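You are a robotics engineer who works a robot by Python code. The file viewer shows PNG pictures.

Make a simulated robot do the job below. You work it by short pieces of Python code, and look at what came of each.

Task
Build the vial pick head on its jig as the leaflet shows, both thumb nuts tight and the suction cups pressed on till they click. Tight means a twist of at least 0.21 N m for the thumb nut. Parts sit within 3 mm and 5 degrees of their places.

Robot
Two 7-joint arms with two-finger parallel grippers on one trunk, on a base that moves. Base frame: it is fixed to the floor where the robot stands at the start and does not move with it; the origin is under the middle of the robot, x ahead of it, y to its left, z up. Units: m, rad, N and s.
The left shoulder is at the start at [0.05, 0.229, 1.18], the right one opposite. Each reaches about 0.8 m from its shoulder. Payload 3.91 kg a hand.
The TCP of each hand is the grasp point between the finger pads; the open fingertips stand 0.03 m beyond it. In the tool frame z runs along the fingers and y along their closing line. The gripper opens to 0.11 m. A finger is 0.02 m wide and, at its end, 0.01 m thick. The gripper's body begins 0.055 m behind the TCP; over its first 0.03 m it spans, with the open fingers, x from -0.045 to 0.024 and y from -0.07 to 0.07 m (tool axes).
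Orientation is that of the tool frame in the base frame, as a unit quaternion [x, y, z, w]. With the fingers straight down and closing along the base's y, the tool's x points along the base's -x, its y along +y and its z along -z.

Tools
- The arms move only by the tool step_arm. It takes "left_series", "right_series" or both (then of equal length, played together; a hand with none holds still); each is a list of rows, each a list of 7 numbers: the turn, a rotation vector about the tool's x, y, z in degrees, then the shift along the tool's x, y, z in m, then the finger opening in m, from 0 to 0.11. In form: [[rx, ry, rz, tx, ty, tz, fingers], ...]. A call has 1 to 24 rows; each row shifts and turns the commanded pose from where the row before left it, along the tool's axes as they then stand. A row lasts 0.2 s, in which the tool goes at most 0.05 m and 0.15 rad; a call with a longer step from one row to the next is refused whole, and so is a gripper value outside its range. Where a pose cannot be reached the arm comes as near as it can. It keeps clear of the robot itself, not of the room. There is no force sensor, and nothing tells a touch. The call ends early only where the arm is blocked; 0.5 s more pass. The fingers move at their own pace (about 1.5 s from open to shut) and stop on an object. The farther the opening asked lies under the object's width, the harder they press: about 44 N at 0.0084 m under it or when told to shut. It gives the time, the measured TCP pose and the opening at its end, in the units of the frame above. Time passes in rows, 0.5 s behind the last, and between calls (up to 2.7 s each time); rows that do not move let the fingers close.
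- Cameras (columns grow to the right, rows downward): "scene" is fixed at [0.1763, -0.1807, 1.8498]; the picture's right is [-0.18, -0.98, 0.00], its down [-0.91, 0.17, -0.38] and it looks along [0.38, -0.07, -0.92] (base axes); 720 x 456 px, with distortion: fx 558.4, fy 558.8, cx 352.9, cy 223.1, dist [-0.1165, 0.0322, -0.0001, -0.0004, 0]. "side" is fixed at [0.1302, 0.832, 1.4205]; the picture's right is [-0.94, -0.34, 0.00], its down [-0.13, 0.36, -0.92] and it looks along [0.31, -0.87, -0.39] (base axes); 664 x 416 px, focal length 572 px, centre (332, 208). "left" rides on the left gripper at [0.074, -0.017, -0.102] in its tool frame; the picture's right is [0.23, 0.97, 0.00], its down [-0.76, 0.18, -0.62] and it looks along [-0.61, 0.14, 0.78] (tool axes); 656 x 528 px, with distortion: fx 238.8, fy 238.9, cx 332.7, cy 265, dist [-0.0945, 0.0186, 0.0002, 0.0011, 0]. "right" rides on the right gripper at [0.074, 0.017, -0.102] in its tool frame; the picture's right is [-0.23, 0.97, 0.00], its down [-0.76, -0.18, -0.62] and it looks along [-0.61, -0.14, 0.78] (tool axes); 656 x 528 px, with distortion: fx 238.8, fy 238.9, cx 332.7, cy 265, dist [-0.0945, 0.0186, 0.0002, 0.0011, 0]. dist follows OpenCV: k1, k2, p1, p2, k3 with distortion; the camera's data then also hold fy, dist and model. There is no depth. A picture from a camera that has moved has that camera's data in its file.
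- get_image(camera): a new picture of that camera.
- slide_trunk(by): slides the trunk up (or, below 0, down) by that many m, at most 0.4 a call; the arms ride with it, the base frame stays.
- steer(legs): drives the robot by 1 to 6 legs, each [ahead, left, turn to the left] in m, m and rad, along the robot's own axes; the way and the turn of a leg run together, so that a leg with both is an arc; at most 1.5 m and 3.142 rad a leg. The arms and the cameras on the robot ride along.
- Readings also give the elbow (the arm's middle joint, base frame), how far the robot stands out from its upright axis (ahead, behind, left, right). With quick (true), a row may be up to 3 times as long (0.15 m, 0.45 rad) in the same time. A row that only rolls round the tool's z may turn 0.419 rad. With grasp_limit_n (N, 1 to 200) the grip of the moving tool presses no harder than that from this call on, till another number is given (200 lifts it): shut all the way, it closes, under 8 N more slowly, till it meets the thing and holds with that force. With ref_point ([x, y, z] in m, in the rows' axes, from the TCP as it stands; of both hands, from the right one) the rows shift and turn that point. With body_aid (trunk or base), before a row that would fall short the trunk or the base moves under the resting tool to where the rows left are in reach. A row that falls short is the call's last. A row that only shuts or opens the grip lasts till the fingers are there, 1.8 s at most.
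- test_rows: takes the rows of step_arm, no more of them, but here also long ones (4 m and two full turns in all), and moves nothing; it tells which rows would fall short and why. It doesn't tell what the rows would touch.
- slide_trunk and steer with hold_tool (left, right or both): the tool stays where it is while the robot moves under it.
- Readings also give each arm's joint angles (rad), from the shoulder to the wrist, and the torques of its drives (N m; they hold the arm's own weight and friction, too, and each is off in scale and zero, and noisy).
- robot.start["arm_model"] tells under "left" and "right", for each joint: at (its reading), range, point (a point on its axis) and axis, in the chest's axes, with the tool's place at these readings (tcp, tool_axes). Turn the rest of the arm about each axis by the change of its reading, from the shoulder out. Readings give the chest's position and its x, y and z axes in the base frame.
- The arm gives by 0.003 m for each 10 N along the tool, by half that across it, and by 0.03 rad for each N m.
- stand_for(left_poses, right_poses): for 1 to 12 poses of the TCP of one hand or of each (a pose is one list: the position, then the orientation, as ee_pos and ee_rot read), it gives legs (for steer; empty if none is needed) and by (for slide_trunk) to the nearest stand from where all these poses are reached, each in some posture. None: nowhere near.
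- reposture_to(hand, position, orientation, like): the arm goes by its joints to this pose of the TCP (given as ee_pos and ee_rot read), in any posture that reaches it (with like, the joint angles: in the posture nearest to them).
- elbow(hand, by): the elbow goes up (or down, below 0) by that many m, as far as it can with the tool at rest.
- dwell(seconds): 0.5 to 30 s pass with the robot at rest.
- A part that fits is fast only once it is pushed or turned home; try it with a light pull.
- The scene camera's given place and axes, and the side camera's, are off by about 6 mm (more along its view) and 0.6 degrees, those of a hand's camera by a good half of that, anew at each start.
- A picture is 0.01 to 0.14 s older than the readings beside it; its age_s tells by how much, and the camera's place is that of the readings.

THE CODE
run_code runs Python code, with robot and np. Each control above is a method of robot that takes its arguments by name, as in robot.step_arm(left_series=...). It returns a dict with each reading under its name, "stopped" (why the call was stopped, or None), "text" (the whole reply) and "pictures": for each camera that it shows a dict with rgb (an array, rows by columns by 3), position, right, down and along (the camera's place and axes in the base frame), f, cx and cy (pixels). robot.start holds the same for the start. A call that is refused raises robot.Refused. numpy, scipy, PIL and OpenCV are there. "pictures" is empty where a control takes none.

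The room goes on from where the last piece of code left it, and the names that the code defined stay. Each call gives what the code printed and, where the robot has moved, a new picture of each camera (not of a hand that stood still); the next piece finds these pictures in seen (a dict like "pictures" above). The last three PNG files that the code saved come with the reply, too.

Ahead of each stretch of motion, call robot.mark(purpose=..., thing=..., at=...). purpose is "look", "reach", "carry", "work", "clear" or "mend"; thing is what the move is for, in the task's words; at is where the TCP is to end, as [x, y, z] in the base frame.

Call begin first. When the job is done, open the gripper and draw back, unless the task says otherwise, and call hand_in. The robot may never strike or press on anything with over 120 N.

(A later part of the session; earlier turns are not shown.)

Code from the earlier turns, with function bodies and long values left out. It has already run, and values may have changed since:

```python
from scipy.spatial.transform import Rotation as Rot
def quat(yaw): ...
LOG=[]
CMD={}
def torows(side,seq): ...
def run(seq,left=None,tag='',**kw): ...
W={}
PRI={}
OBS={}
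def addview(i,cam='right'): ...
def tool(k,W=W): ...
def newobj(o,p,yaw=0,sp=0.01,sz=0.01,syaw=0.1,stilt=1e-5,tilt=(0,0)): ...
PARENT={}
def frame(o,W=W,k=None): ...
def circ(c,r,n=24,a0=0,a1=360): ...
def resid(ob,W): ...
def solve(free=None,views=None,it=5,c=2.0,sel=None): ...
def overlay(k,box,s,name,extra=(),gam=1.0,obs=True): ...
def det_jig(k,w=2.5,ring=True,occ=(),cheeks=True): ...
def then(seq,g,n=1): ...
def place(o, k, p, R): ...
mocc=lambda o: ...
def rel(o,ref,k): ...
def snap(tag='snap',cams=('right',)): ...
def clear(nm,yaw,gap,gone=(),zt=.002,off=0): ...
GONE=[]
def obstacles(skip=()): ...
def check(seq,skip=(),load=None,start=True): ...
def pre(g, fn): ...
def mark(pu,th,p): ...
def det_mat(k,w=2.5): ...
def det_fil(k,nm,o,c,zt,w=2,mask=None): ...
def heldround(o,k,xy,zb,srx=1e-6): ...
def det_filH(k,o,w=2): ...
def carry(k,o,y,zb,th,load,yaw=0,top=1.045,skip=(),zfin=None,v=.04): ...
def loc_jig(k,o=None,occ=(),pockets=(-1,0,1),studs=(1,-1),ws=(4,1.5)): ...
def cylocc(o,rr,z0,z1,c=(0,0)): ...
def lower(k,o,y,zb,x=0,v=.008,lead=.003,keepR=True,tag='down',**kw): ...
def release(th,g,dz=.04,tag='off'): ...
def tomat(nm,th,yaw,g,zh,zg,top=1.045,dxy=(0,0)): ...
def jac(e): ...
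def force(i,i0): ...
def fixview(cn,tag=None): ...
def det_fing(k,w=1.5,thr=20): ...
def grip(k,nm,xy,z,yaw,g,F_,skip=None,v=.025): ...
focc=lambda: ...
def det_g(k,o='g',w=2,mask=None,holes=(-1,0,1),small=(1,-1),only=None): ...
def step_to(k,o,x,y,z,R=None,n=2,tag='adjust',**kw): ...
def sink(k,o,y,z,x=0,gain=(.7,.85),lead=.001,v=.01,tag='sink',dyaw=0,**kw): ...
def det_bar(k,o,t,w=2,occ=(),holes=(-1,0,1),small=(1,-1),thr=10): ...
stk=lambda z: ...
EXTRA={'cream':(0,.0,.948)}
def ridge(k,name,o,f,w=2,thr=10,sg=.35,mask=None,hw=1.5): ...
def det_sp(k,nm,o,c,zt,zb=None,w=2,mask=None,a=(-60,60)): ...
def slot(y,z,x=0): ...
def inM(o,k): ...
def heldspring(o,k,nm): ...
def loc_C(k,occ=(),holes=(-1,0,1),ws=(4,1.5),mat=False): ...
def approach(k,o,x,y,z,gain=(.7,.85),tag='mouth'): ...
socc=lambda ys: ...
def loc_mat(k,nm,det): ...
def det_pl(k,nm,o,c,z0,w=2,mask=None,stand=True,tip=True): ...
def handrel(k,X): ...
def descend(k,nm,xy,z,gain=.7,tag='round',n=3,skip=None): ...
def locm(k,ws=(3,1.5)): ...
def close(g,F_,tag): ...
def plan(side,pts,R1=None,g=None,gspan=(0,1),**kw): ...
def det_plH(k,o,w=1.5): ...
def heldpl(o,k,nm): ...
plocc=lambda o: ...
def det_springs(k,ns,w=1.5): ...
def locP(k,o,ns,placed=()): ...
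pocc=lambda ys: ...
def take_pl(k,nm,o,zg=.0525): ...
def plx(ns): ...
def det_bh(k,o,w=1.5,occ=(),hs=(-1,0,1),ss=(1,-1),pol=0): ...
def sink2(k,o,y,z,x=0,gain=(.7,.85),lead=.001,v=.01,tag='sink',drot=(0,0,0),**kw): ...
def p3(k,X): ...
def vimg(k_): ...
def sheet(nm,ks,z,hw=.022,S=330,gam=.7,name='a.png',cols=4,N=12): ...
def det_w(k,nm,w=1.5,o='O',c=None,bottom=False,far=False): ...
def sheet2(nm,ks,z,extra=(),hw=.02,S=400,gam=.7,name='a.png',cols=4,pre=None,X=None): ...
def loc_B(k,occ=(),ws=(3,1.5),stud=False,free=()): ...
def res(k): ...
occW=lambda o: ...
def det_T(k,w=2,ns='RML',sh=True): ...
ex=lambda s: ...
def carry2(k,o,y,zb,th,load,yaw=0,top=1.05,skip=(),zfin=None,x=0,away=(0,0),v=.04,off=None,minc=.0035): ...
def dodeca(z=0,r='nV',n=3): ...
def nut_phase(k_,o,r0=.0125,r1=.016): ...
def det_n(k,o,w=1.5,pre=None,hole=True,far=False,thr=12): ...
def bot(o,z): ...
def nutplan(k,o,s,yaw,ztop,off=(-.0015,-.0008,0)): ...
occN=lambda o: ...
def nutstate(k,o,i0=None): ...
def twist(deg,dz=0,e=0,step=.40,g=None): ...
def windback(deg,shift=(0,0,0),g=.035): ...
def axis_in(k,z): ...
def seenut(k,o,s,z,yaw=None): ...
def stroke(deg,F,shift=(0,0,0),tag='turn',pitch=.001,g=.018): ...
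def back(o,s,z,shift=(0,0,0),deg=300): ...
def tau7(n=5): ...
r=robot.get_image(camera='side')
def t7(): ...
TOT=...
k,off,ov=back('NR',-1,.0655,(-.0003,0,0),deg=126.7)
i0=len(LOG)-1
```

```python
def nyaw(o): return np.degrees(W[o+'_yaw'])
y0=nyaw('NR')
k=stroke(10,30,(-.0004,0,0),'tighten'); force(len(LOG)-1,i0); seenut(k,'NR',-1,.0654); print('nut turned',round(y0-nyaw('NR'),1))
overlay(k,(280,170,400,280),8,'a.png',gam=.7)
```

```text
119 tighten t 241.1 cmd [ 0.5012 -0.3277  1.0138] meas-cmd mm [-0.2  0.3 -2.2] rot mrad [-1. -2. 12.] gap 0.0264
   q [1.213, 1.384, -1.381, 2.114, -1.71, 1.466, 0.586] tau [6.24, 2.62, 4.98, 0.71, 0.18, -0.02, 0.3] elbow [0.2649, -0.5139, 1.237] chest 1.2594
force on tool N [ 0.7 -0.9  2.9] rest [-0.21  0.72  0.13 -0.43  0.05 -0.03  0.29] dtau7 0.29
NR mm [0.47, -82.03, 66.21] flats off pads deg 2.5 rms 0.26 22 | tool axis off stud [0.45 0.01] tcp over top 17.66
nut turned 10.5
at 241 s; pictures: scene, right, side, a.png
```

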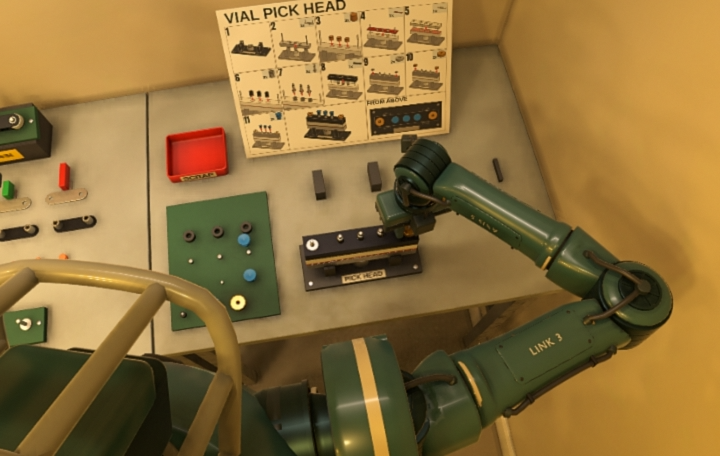

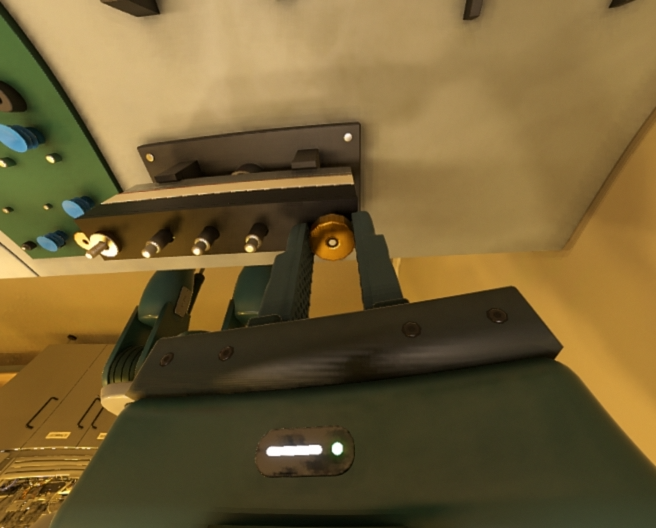

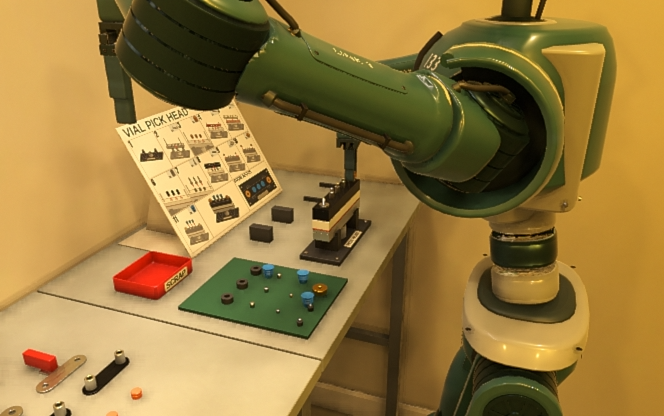

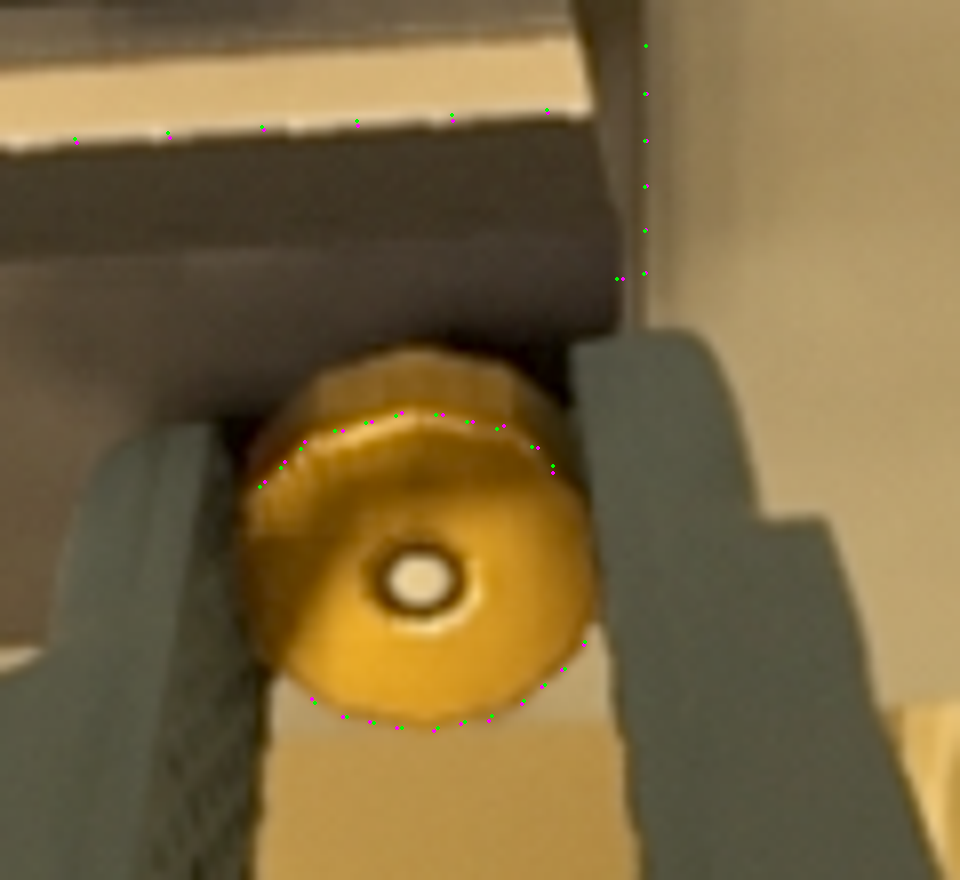

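```python
y1=nyaw('NR')
k=stroke(7,30,tag='tighten'); force(len(LOG)-1,i0); seenut(k,'NR',-1,.0654); print('nut turned',round(y1-nyaw('NR'),1))
r=robot.dwell(seconds=.5); print(r['right_joint torques'])
overlay(k,(280,170,400,280),8,'a.png',gam=.7)
```

```text
120 tighten t 241.7 cmd [ 0.5012 -0.3277  1.0137] meas-cmd mm [-0.1  0.3 -2.1] rot mrad [-1. -4. 16.] gap 0.0264
   q [1.208, 1.384, -1.375, 2.114, -1.712, 1.466, 0.707] tau [6.85, 3.42, 5.95, 0.89, 0.31, 0.07, 0.32] elbow [0.2649, -0.5139, 1.237] chest 1.2594
force on tool N [ 1.5 -0.9 -0.7] rest [-0.5   1.3   0.28 -0.54  0.07 -0.06  0.31] dtau7 0.31
NR mm [0.01, -82.38, 65.01] flats off pads deg -1.1 rms 0.59 21 | tool axis off stud [ 0.43 -0.38] tcp over top 18.74
nut turned 10.6
[6.81, 3.02, 5.57, 0.54, 0.14, 0.01, 0.28]
at 242 s; pictures: scene, right, side, a.png
```

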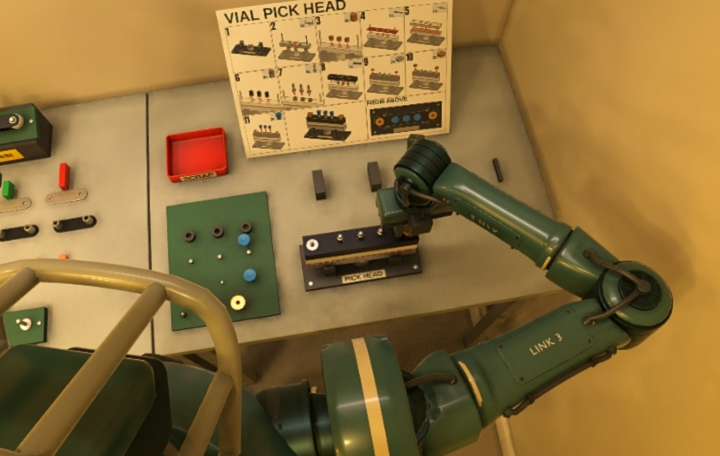

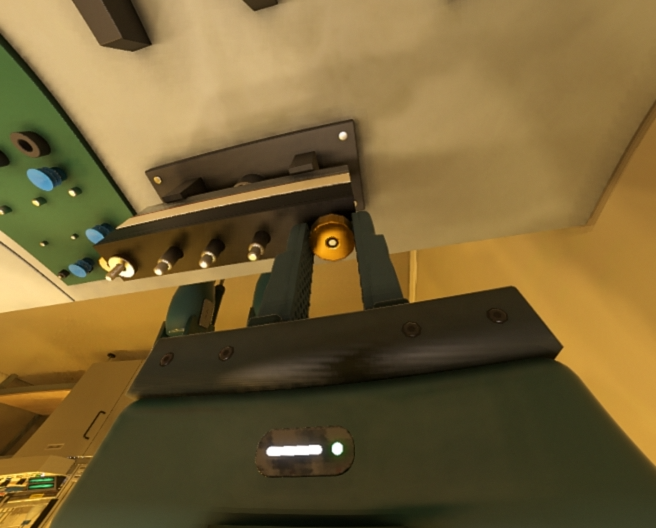

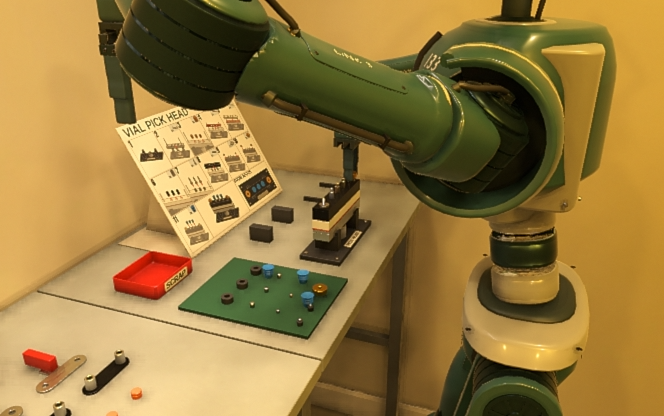

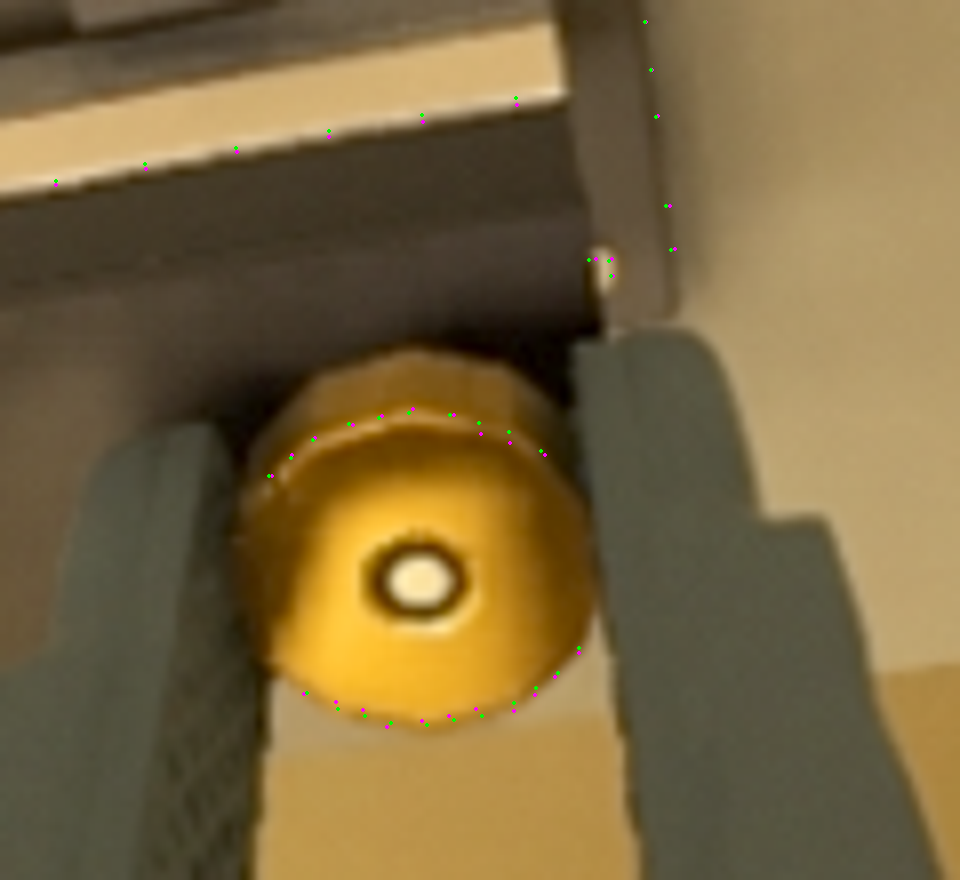

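```python
y1=nyaw('NR')
k=stroke(12,30,tag='tighten'); force(len(LOG)-1,i0); seenut(k,'NR',-1,.0654); print('nut turned',round(y1-nyaw('NR'),1))
overlay(k,(280,170,400,280),8,'a.png',gam=.7)
```

```text
121 tighten t 242.8 cmd [ 0.5012 -0.3277  1.0137] meas-cmd mm [-0.1  0.2 -2.4] rot mrad [-3. -4.  3.] gap 0.0268
   q [1.197, 1.384, -1.365, 2.114, -1.714, 1.468, 0.929] tau [6.04, 2.5, 5.55, 0.63, -0.03, 0.0, 0.18] elbow [0.2672, -0.5154, 1.233] chest 1.2594
force on tool N [ 0.  -0.2  2.5] rest [-0.71  0.38  0.43 -0.21  0.02 -0.02  0.17] dtau7 0.17
NR mm [-0.31, -82.15, 64.92] flats off pads deg -6.1 rms 0.59 18 | tool axis off stud [ 0.71 -0.22] tcp over top 19.11
nut turned 17.7
at 243 s; pictures: scene, right, side, a.png
```

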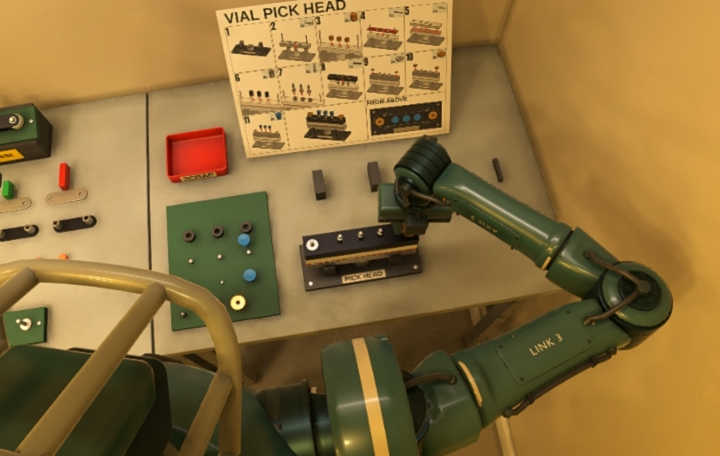

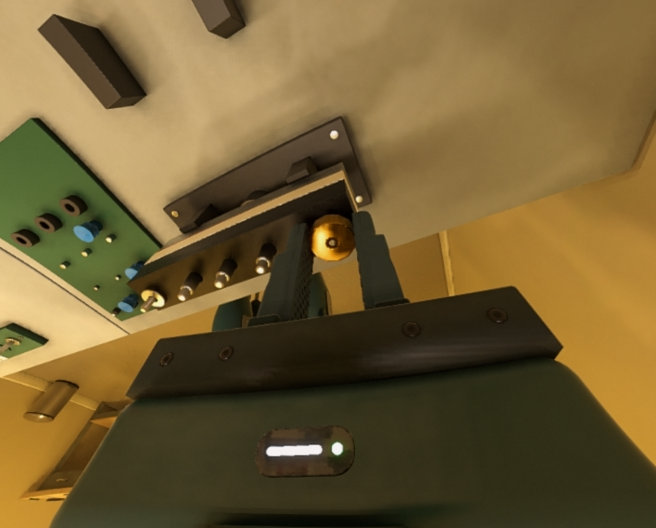

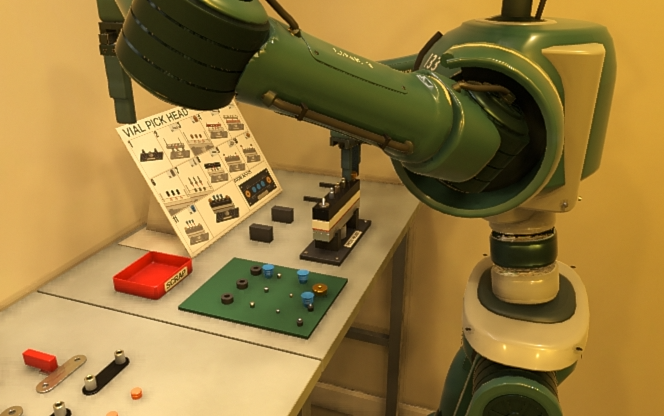

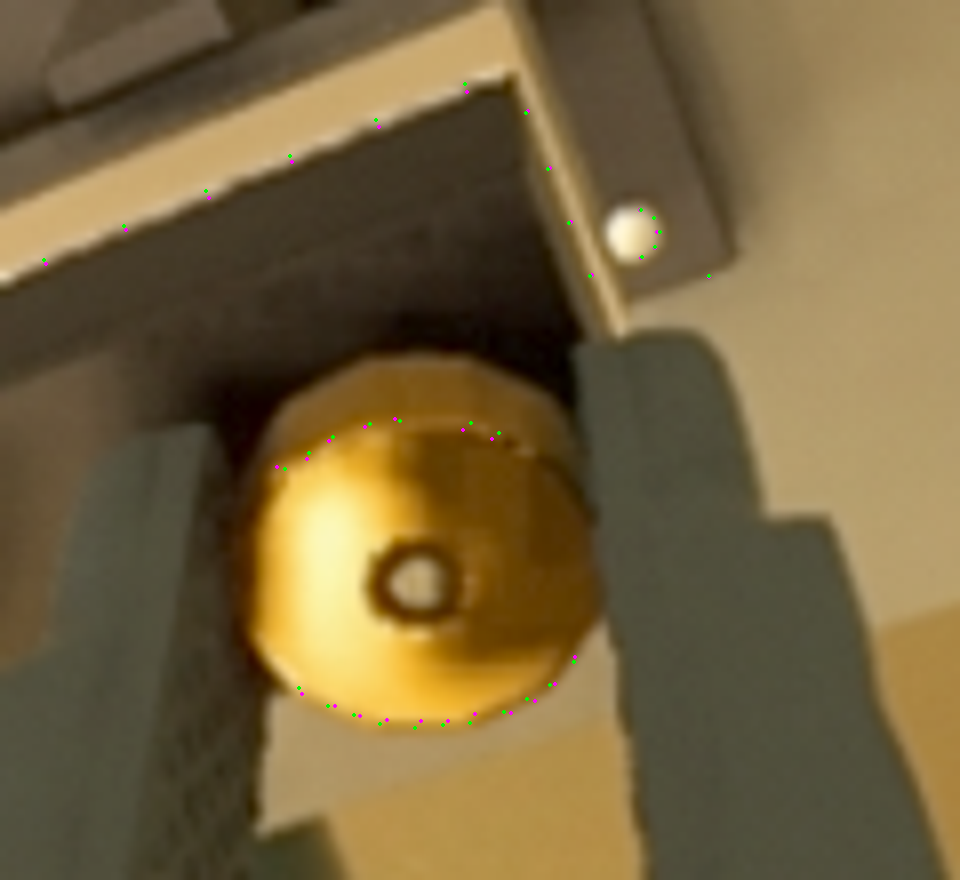

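```python
k=release('thumb nut',.036,dz=.03); kn10=k
def seenut2(k,o,s,z):
    best=None
    for y in np.radians([0,7.5,15,22.5]):
        PARENT[o]='M'; newobj(o,(0,s*W['sY'],z),y,.0004,.001,.1)
        if best is None: loc_B(k,cylocc(o,.0155,-.0145,0))
        for w_ in (1.5,1.2): n=det_n(k,o,w_,pre='nn',thr=8); solve([o+'_'],[k],sel=lambda kk:kk[1][:2]=='nn')
        rr=np.concatenate([resid(ob,W) for kk,ob in OBS.items() if kk[0]==k and kk[1][:2]=='nn']); c=(np.abs(rr-np.median(rr)).mean().round(3),round(nyaw(o)%30,1),[round(float(W[o+'_'+c])*1e3,2) for c in 'xyz'],n); print(c)
        if best is None or c<best: best=c
    return best
print('nut yaw mod 30 before tightening',round(y0%30,1)); seenut2(k,'NR',-1,.0653)
overlay(k,(280,160,400,270),8,'a.png',gam=.7,obs=False)
EXTRA['NR']=(-.082,.0145,.9935)
```

```text
122 off thumb nut t 244.0 cmd [ 0.5012 -0.3277  1.0437] meas-cmd mm [-0.2  0.5 -2.9] rot mrad [-3. -4.  1.] gap 0.0356
   q [1.244, 1.395, -1.314, 2.129, -1.655, 1.545, 0.929] tau [7.49, 2.69, 5.95, 0.42, 0.03, 0.05, 0.02] elbow [0.2643, -0.5164, 1.2402] chest 1.2594
nut yaw mod 30 before tightening 7.7
(np.float64(0.257), np.float64(23.8), [-1.38, -81.24, 62.13], 48)
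(np.float64(0.356), np.float64(3.4), [-0.97, -81.47, 62.95], 48)
(np.float64(0.297), np.float64(18.3), [-1.16, -81.33, 62.58], 48)
(np.float64(0.307), np.float64(19.1), [-0.94, -81.43, 63.0], 48)
at 244 s; pictures: scene, right, side, a.png
```

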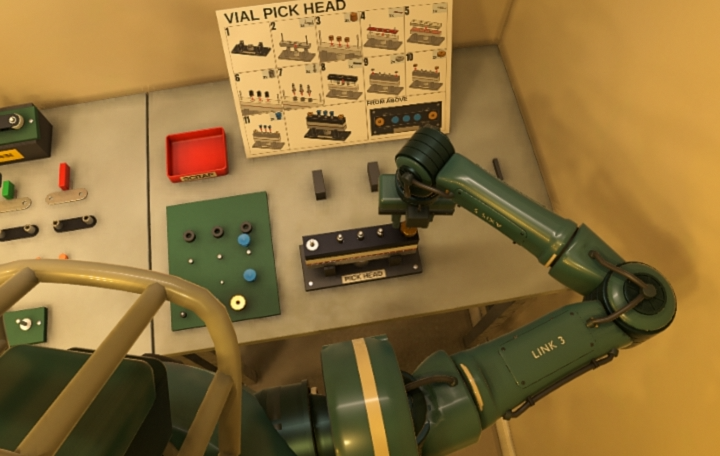

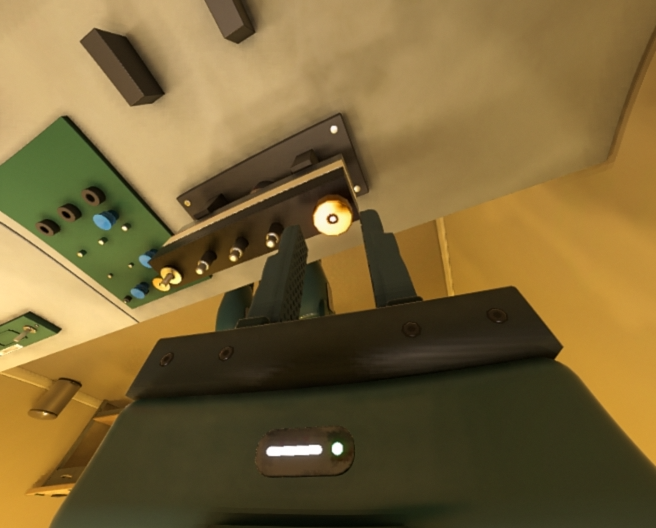

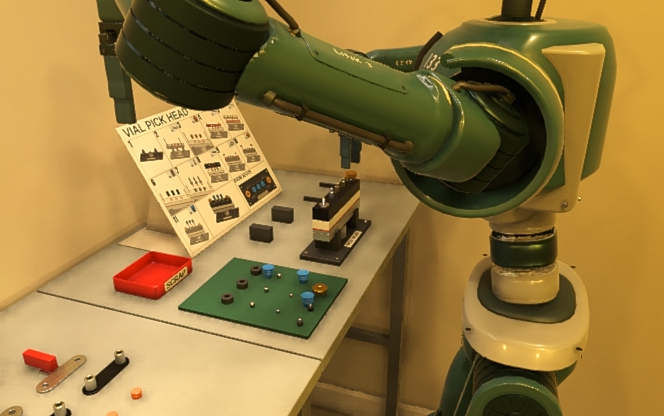

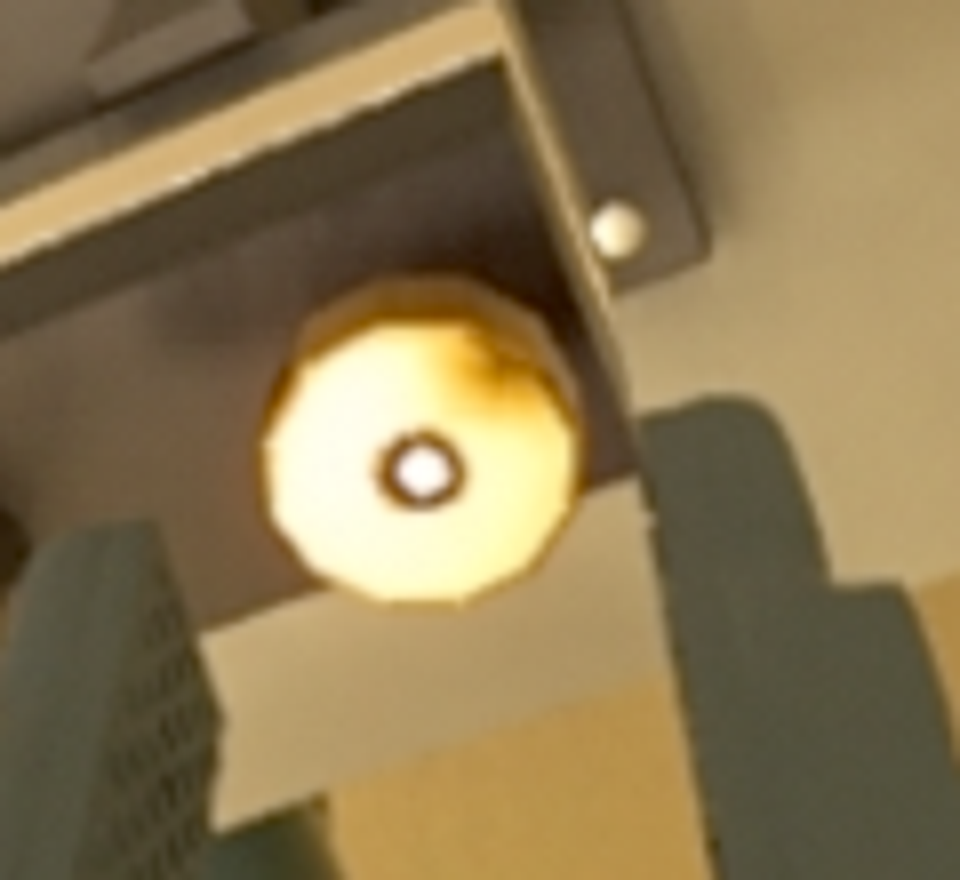

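```python
yn=np.degrees(W['N1_yaw'])+105
k=tomat('nut1','thumb nut',yn,.036,.922,.901,top=1.052); km0=k
locm(k)
for w_ in (2.5,1.2): n=det_n(k,'N1',w_); solve([k+'_'],[k])
res(k); X=frame('N1')[0]; print('nut top from tcp',handrel(k,X)*1e3, tool(k)[0], Rot.from_matrix(tool(k)[1]@quat(yn).T).as_rotvec()*1e3)
overlay(k,(270,170,400,290),8,'a.png',gam=.7)
```

```text
rows 23 nearest: [('nut1', 10.8, 22), ('PL', 14.0, 8), ('PM', 15.9, 7), ('stud1', 17.5, 10)]
123 over nut1 t 249.0 cmd [ 0.458  -0.0129  0.9217] meas-cmd mm [ 1.7  1.6 -0.6] rot mrad [ 0.  0. -5.] gap 0.0356
   q [1.199, 0.386, -1.712, 1.991, -2.002, 1.466, -0.274] tau [10.64, -0.36, 5.57, 2.35, -0.1, -0.12, -0.02] elbow [0.47, -0.3105, 1.1516] chest 1.2606
[('ax+', 13, 0.01, 0.06), ('ax-', 8, -0.1, 0.23), ('ay-', 6, -0.22, 0.07), ('N1e0', 3, 0.28, 0.16), ('N1e1', 3, -0.34, 0.41), ('N1e2', 3, -0.11, 0.31), ('N1e3', 3, 0.08, 0.11), ('N1e4', 3, -0.06, 0.11), ('N1e5', 3, 0.3, 0.04), ('N1e6', 3, 0.06, 0.29), ('N1e7', 3, 0.43, 0.34), ('N1e8', 3, 0.28, 0.17), ('N1e9', 3, -0.04, 0.09), ('N1e10', 3, 0.25, 0.36), ('N1e11', 3, 0.45, 0.1), ('N1h', 4, -0.86, 0.13)]
nut top from tcp [ -2.2829  -0.4502 -39.7306] [ 0.4592 -0.0125  0.9202] [-0.6258  0.8138 -4.3502]
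at 249 s; pictures: scene, right, side, a.png
```

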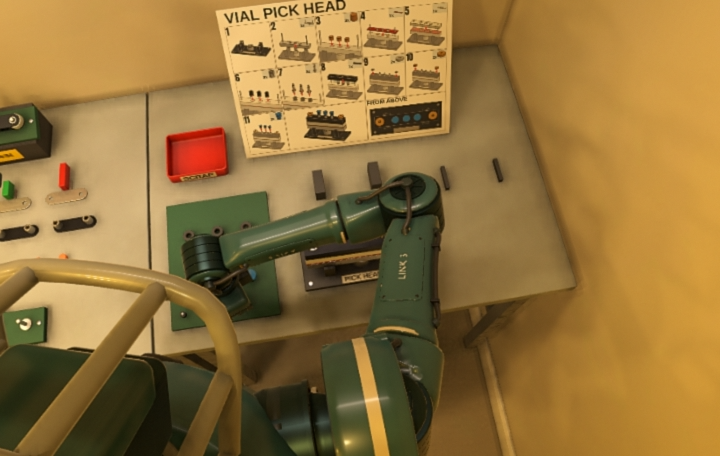

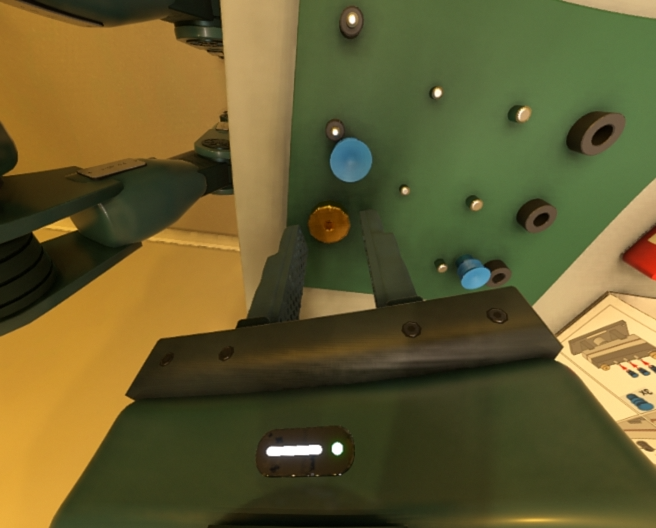

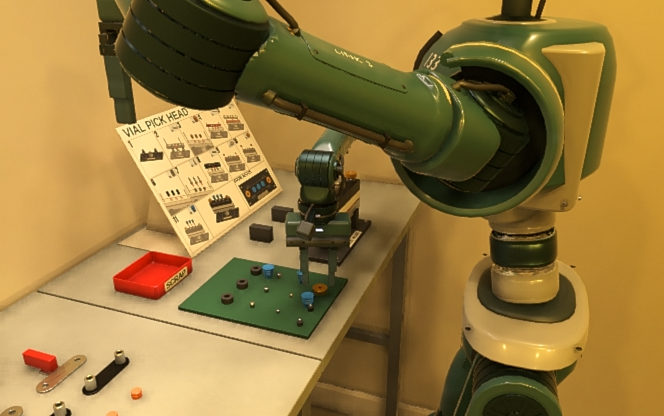

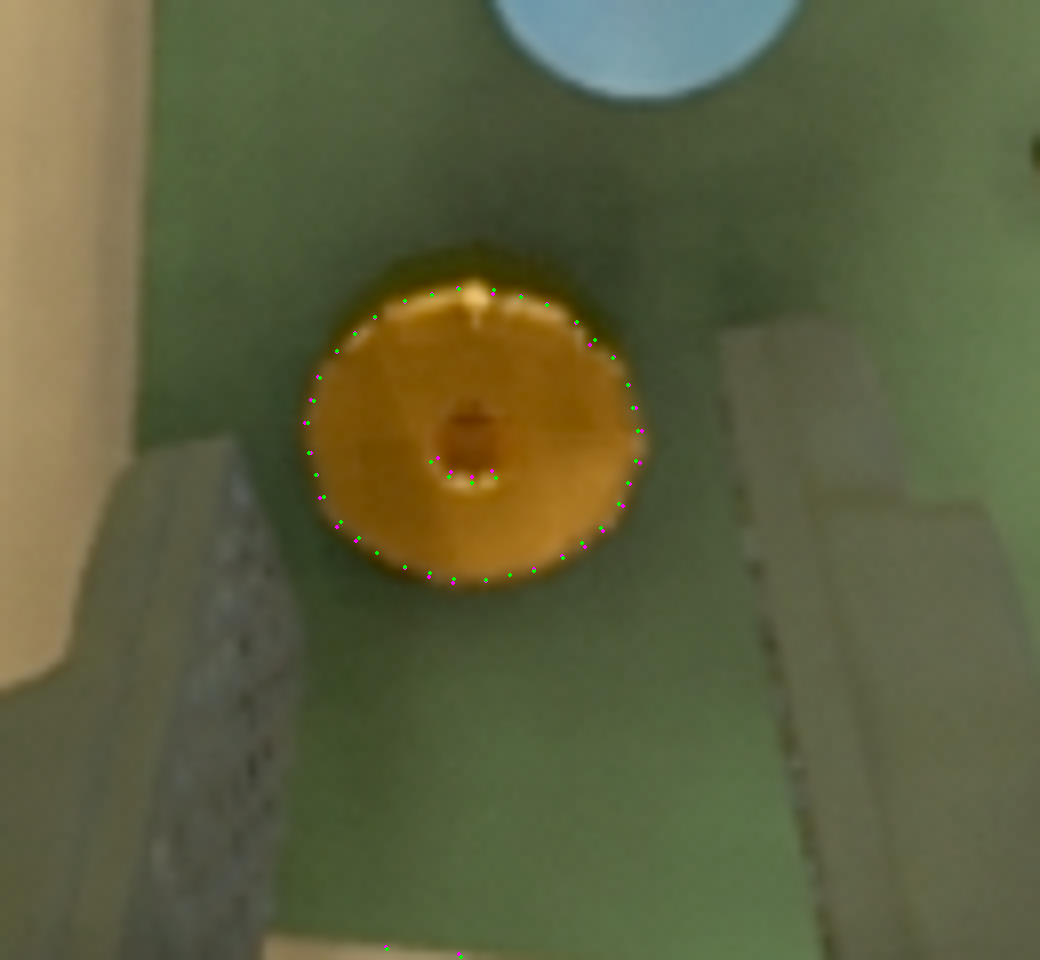

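```python
k=descend(k,'nut1',X[:2],W['mat_z']+.0343,gain=.7,n=3); km1=k
locm(k)
for w_ in (2.5,1.2): n=det_n(k,'N1',w_); solve([k+'_'],[k])
h=handrel(k,X); print('nut top from tcp',h*1e3, tool(k)[0], Rot.from_matrix(tool(k)[1]@quat(yn).T).as_rotvec()*1e3)
if abs(h[0])<.002 and abs(h[1])<.0012 and -.0215<h[2]<-.0175:
    k=close(.018,15,'grip nut1'); km2=k
    locm(k); heldround('n1H',k,X[:2],W['N1_z']); W['n1H_yaw']=np.radians(15); PRI['n1H_yaw']=(np.radians(15),.02)
    for w_ in (2.5,1.2): det_n(k,'n1H',w_,pre='nh'); solve(['n1H_'],[k],sel=lambda kk:kk[1][:2]=='nh')
    print({n_:round(W[n_]*1e3,2) for n_ in W if n_.startswith('n1H_')}); res(k)
overlay(k,(270,180,400,300),8,'a.png',gam=.7)
```

```text
shift mm [ -1.41  -0.88 -19.53]
rows 3 nearest: [('cup3', 16.2, 0), ('cup2', 67.0, 2)]
124 round nut1 t 249.9 cmd [ 0.4566 -0.0138  0.9022] meas-cmd mm [ 2.   0.6 -1.8] rot mrad [-1. -2. -2.] gap 0.0356
   q [1.168, 0.386, -1.74, 1.965, -2.044, 1.433, -0.284] tau [10.48, -0.46, 5.47, 2.57, -0.05, -0.07, -0.02] elbow [0.464, -0.3072, 1.1411] chest 1.2606
nut top from tcp [ -0.5831   0.8136 -19.7319] [ 0.458  -0.0143  0.9003] [-1.3062 -1.3926 -2.7391]
125 grip nut1 t 251.1 cmd [ 0.4566 -0.0138  0.9022] meas-cmd mm [ 1.9  0.6 -1.8] rot mrad [-1. -2. -2.] gap 0.0267
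   q [1.168, 0.386, -1.74, 1.965, -2.044, 1.433, -0.284] tau [10.71, -0.81, 5.45, 2.42, 0.0, -0.04, -0.02] elbow [0.464, -0.3072, 1.1411] chest 1.2606
seat before closing mm [ -0.61   0.7  -20.01]
{'n1H_x': np.float64(0.18), 'n1H_y': np.float64(0.74), 'n1H_z': np.float64(-19.93), 'n1H_yaw': np.float64(272.23), 'n1H_rx': 0.94, 'n1H_ry': 0.0}
[('ax+', 11, 0.03, 0.06), ('ax-', 5, 0.0, 0.08), ('ay-', 3, -0.11, 0.01), ('nhe1', 3, -0.08, 0.12), ('nhe2', 3, 0.36, 0.03), ('nhe3', 2, -0.19, 0.41), ('nhe6', 1, -0.04, 0.0), ('nhe7', 3, 0.04, 0.07), ('nhe8', 3, 0.09, 0.16), ('nhe9', 3, 0.16, 0.12)]
at 251 s; pictures: scene, right, side, a.png
```

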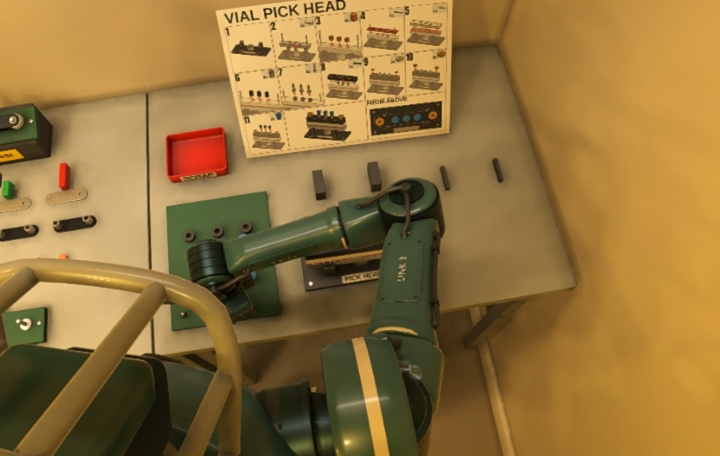

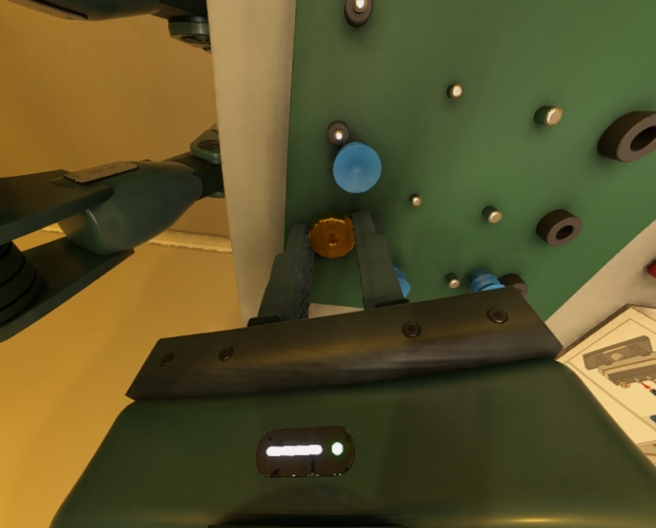

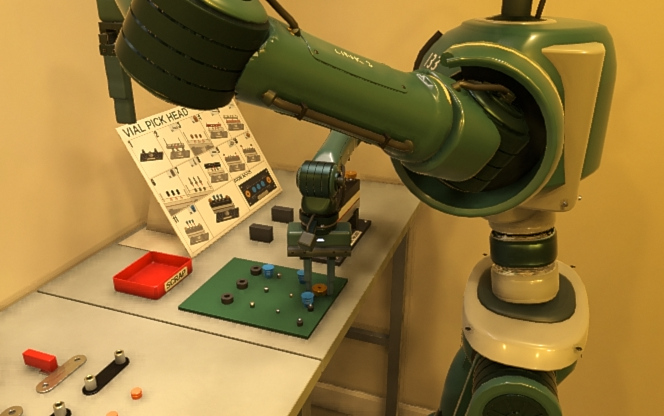

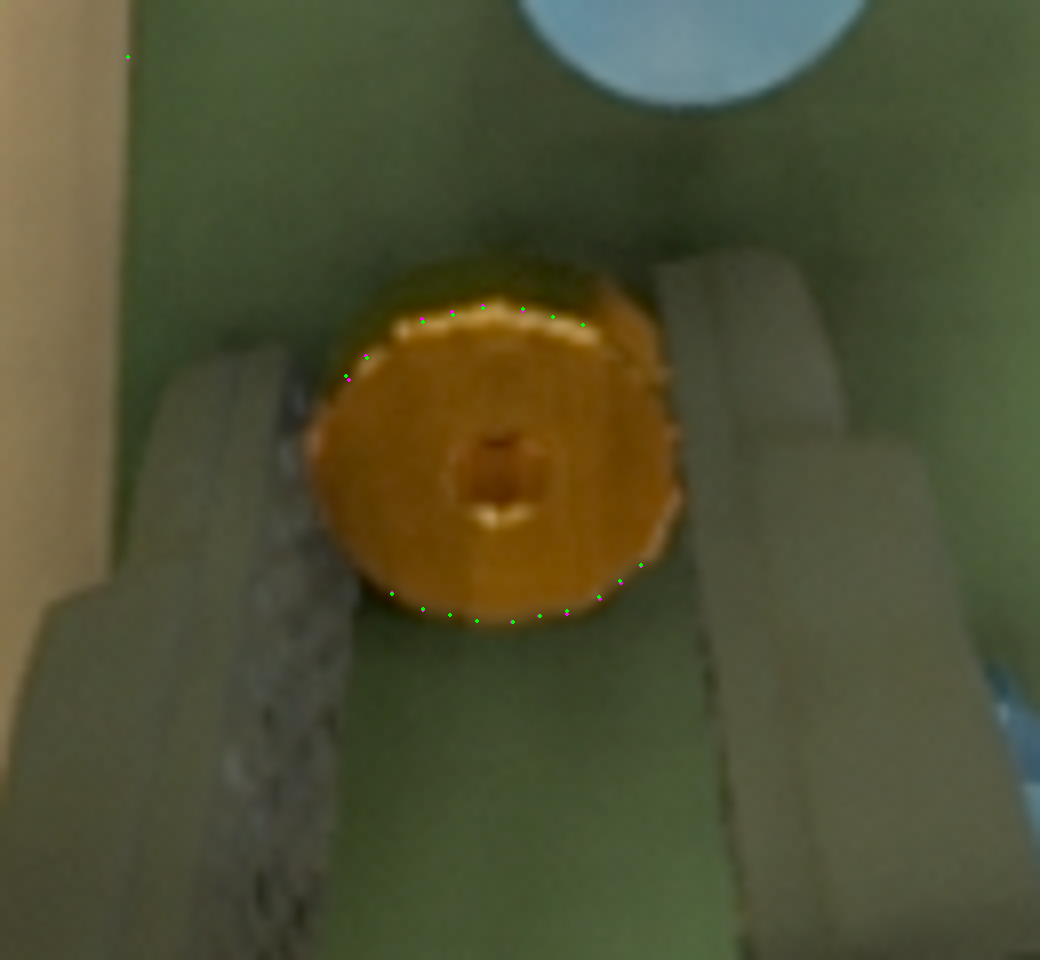

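```python
GONE.append('nut1')
seq,tp=nutplan(k,'n1H',1,220,W['sH']+.0142+.003,off=(-.0008,-.0006,0))
c=check(seq,load=(.0145,.0145,.034),skip=('nut1','stud1')); t=robot.test_rows(right_series=torows('right',seq))['text'].split('\n')[0]; print(t)
if c>.005 and t.startswith('every'):
    mark('carry','thumb nut',tp+[0,0,-.013])
    run(seq,tag='nut hover'); k=addview(len(LOG)-1); km3=k; ih=len(LOG)-1
    nutstate(k,'n1H'); res(k)
    overlay(k,(130,60,440,320),4,'a.png',gam=.7,extra=ex(1)[1:]+[('M',circ(('WL_x','WL_y','WR_z'),'wR',28))])
```

```text
rows 21 nearest: [('cup3', 13.6, 0), ('PL', 23.3, 20), ('cup2', 67.7, 0)]
every row is in reach
126 nut hover t 255.6 cmd [ 0.5065 -0.1632  1.0307] meas-cmd mm [ 0.7 -2.3 -1.7] rot mrad [-2. -1. -2.] gap 0.0267
   q [1.477, 0.908, -1.614, 2.168, -1.688, 1.508, -2.567] tau [10.12, -0.4, 5.78, 0.37, -0.03, -0.01, -0.01] elbow [0.3972, -0.4399, 1.2436] chest 1.2615
held fit rms 0.34 21 nut top in M [ 1.01 81.62 80.87] tilt [-5.1 -2.3  0. ]
[('jx-', 24, -0.05, 0.24), ('jy+', 4, -0.04, 0.08), ('jy-', 4, 0.06, 0.1), ('js-11', 10, 0.06, 0.25), ('js-1-1', 10, 0.38, 0.24), ('bx+', 19, -0.07, 0.23), ('bx-', 24, 0.14, 0.38), ('by+', 1, -0.25, 0.0), ('by-', 2, -0.06, 0.52), ('nhe0', 2, -0.98, 0.12), ('nhe1', 3, -0.13, 0.06), ('nhe2', 3, 0.19, 0.13), ('nhe3', 3, 0.28, 0.06), ('nhe6', 1, -0.06, 0.0), ('nhe7', 3, 0.02, 0.1), ('nhe8', 3, 0.03, 0.05), ('nhe9', 3, -0.14, 0.11)]
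at 256 s; pictures: scene, right, side, a.png
```

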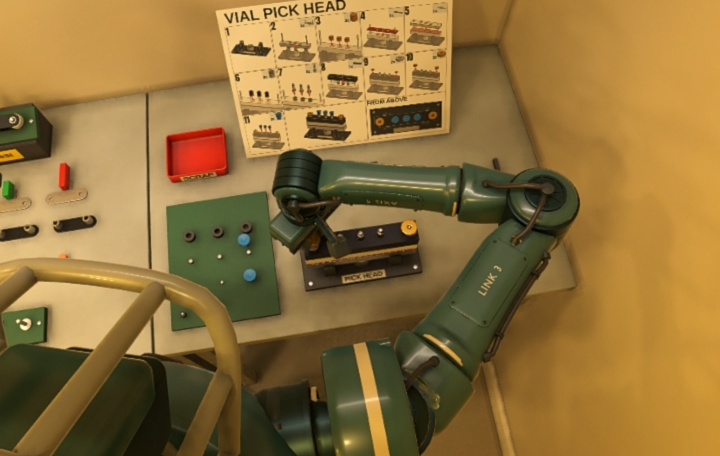

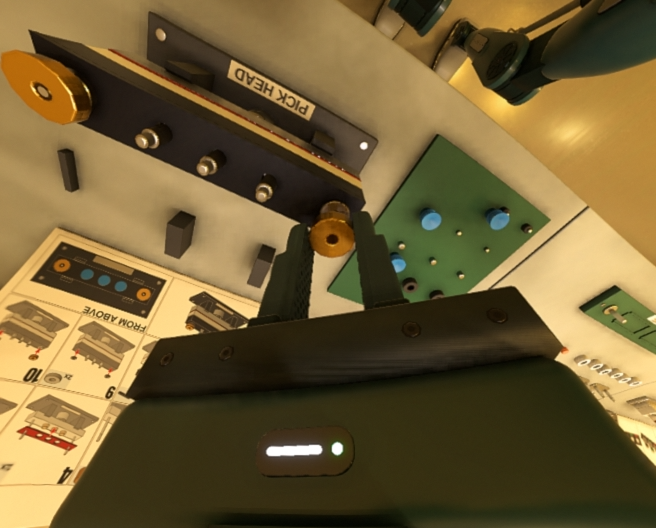

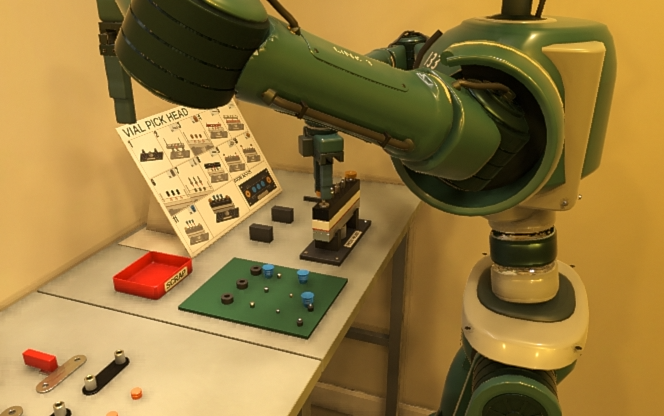

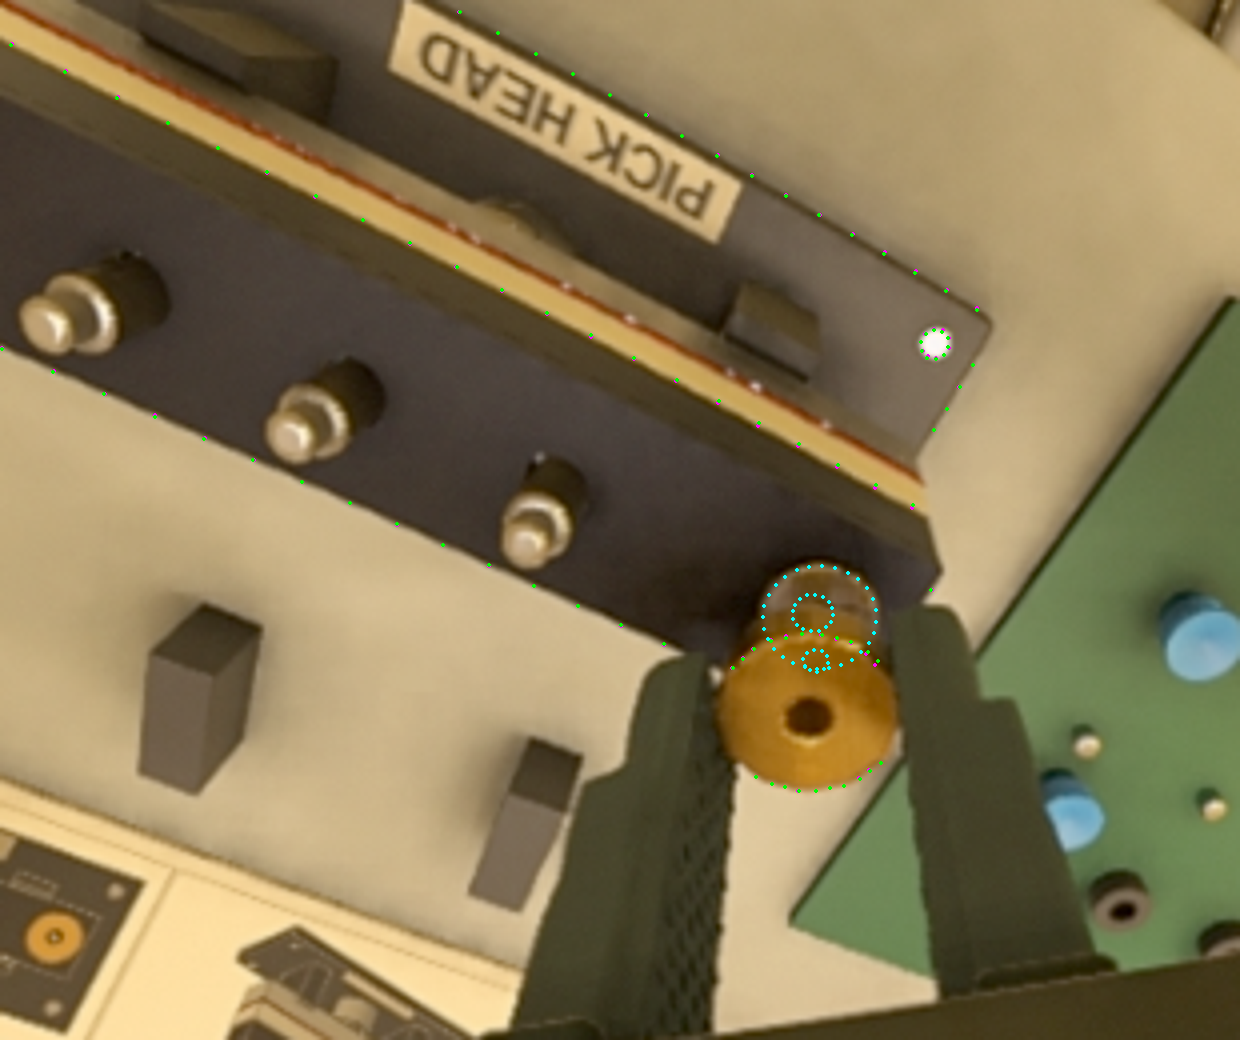

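```python
M0={n_:W[n_] for n_ in W if n_[:2] in('M_','B_')}; print({n_:round(v*1e3,2) for n_,v in M0.items()}, {n_:PRI[n_] for n_ in M0})
for n_,s_ in (('M_x',.001),('M_y',.001),('M_yaw',.01)): PRI[n_]=(W[n_],s_)
def det_all(k_,w_,occ): det_jig(k_,w_,ring=False,occ=stk(.047)+list(occ)); det_bar(k_,'B','b',w_,holes=(),small=(),occ=occ)
for w_ in (1.5,1.2):
    det_all(km3,w_,occN('n1H')+cylocc('M',.0155,.05,.066,(0,-.082))); det_all(kn10,w_,cylocc('M',.0155,.05,.066,(0,-.082)))
    solve(['M_x','M_y','M_yaw',km3+'_',kn10+'_'],[km3,kn10],sel=lambda kk:kk[1][0] in 'jb')
print({n_:round(W[n_]*1e3,2) for n_ in M0}); res(km3); res(kn10); print(inM('n1H',km3)*1e3)
overlay(k,(0,0,400,260),3.3,'a.png',gam=.7,extra=ex(1)[1:2]+ex(-1)[1:2]+[('M',circ(('WL_x','WL_y','WR_z'),'wR',28))]+[('M',circ((f'T{n_}_x',f'T{n_}_y','Tz'),'Tr',10)) for n_ in 'RML'])
```

```text
{'M_x': np.float64(-0.34), 'M_y': np.float64(0.44), 'M_z': np.float64(57.82), 'M_yaw': np.float64(-3.63), 'M_rx': np.float64(-0.37), 'M_ry': np.float64(-1.74), 'B_x': np.float64(0.87), 'B_y': np.float64(-0.1), 'B_z': np.float64(47.17), 'B_yaw': np.float64(-0.07), 'B_rx': np.float64(0.45), 'B_ry': np.float64(-0.81)} {'M_x': (0.0, 0.001), 'M_y': (0.0, 0.001), 'M_z': (0.057, 0.002), 'M_yaw': (0.0, 0.005), 'M_rx': (0.0, 0.002), 'M_ry': (0.0, 0.002), 'B_x': (0.0008, 0.002), 'B_y': (-0.0002, 0.002), 'B_z': (0.0467, 0.001), 'B_yaw': (0.001, 0.01), 'B_rx': (0.0, 0.004), 'B_ry': (0.0, 0.004)}
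{'M_x': np.float64(-0.26), 'M_y': np.float64(0.22), 'M_z': np.float64(57.82), 'M_yaw': np.float64(-11.36), 'M_rx': np.float64(-0.37), 'M_ry': np.float64(-1.74), 'B_x': np.float64(0.87), 'B_y': np.float64(-0.1), 'B_z': np.float64(47.17), 'B_yaw': np.float64(-0.07), 'B_rx': np.float64(0.45), 'B_ry': np.float64(-0.81)}
[('jx-', 24, -0.05, 0.07), ('jy+', 4, -0.05, 0.07), ('jy-', 4, -0.08, 0.1), ('js-11', 10, 0.08, 0.08), ('js-1-1', 10, 0.38, 0.07), ('bx+', 18, -0.1, 0.08), ('bx-', 24, 0.09, 0.07), ('by+', 1, -0.15, 0.0), ('by-', 1, 0.33, 0.0), ('nhe0', 2, -0.98, 0.12), ('nhe1', 3, -0.13, 0.06), ('nhe2', 3, 0.19, 0.13), ('nhe3', 3, 0.28, 0.06), ('nhe6', 1, -0.06, 0.0), ('nhe7', 3, 0.02, 0.1), ('nhe8', 3, 0.03, 0.05), ('nhe9', 3, -0.14, 0.11)]
[('jx+', 24, 0.08, 0.08), ('jx-', 1, -0.25, 0.0), ('jy+', 4, 0.12, 0.04), ('jy-', 8, -0.19, 0.82), ('js11', 10, 0.13, 0.13), ('js1-1', 10, -0.03, 0.1), ('js-1-1', 4, -0.06, 0.12), ('bx+', 24, -0.1, 0.11), ('bx-', 8, 0.24, 0.09), ('by+', 2, -0.13, 0.18), ('by-', 6, -0.03, 0.06), ('nne0', 3, -0.04, 0.19), ('nne1', 3, 0.02, 0.24), ('nne2', 3, 0.09, 0.24), ('nne3', 3, -0.53, 0.15), ('nne4', 3, -0.78, 0.14), ('nne5', 3, -0.96, 0.16), ('nne6', 3, -0.91, 0.19), ('nne7', 3, -0.67, 0.34), ('nne8', 3, -0.73, 0.38), ('nne9', 3, 1.2, 0.55), ('nne10', 3, 0.66, 0.19), ('nne11', 3, 0.58, 0.23), ('nnh', 12, -0.07, 0.31)]
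[ 0.5735 81.4667 81.0289]
at 256 s; pictures: a.png
```

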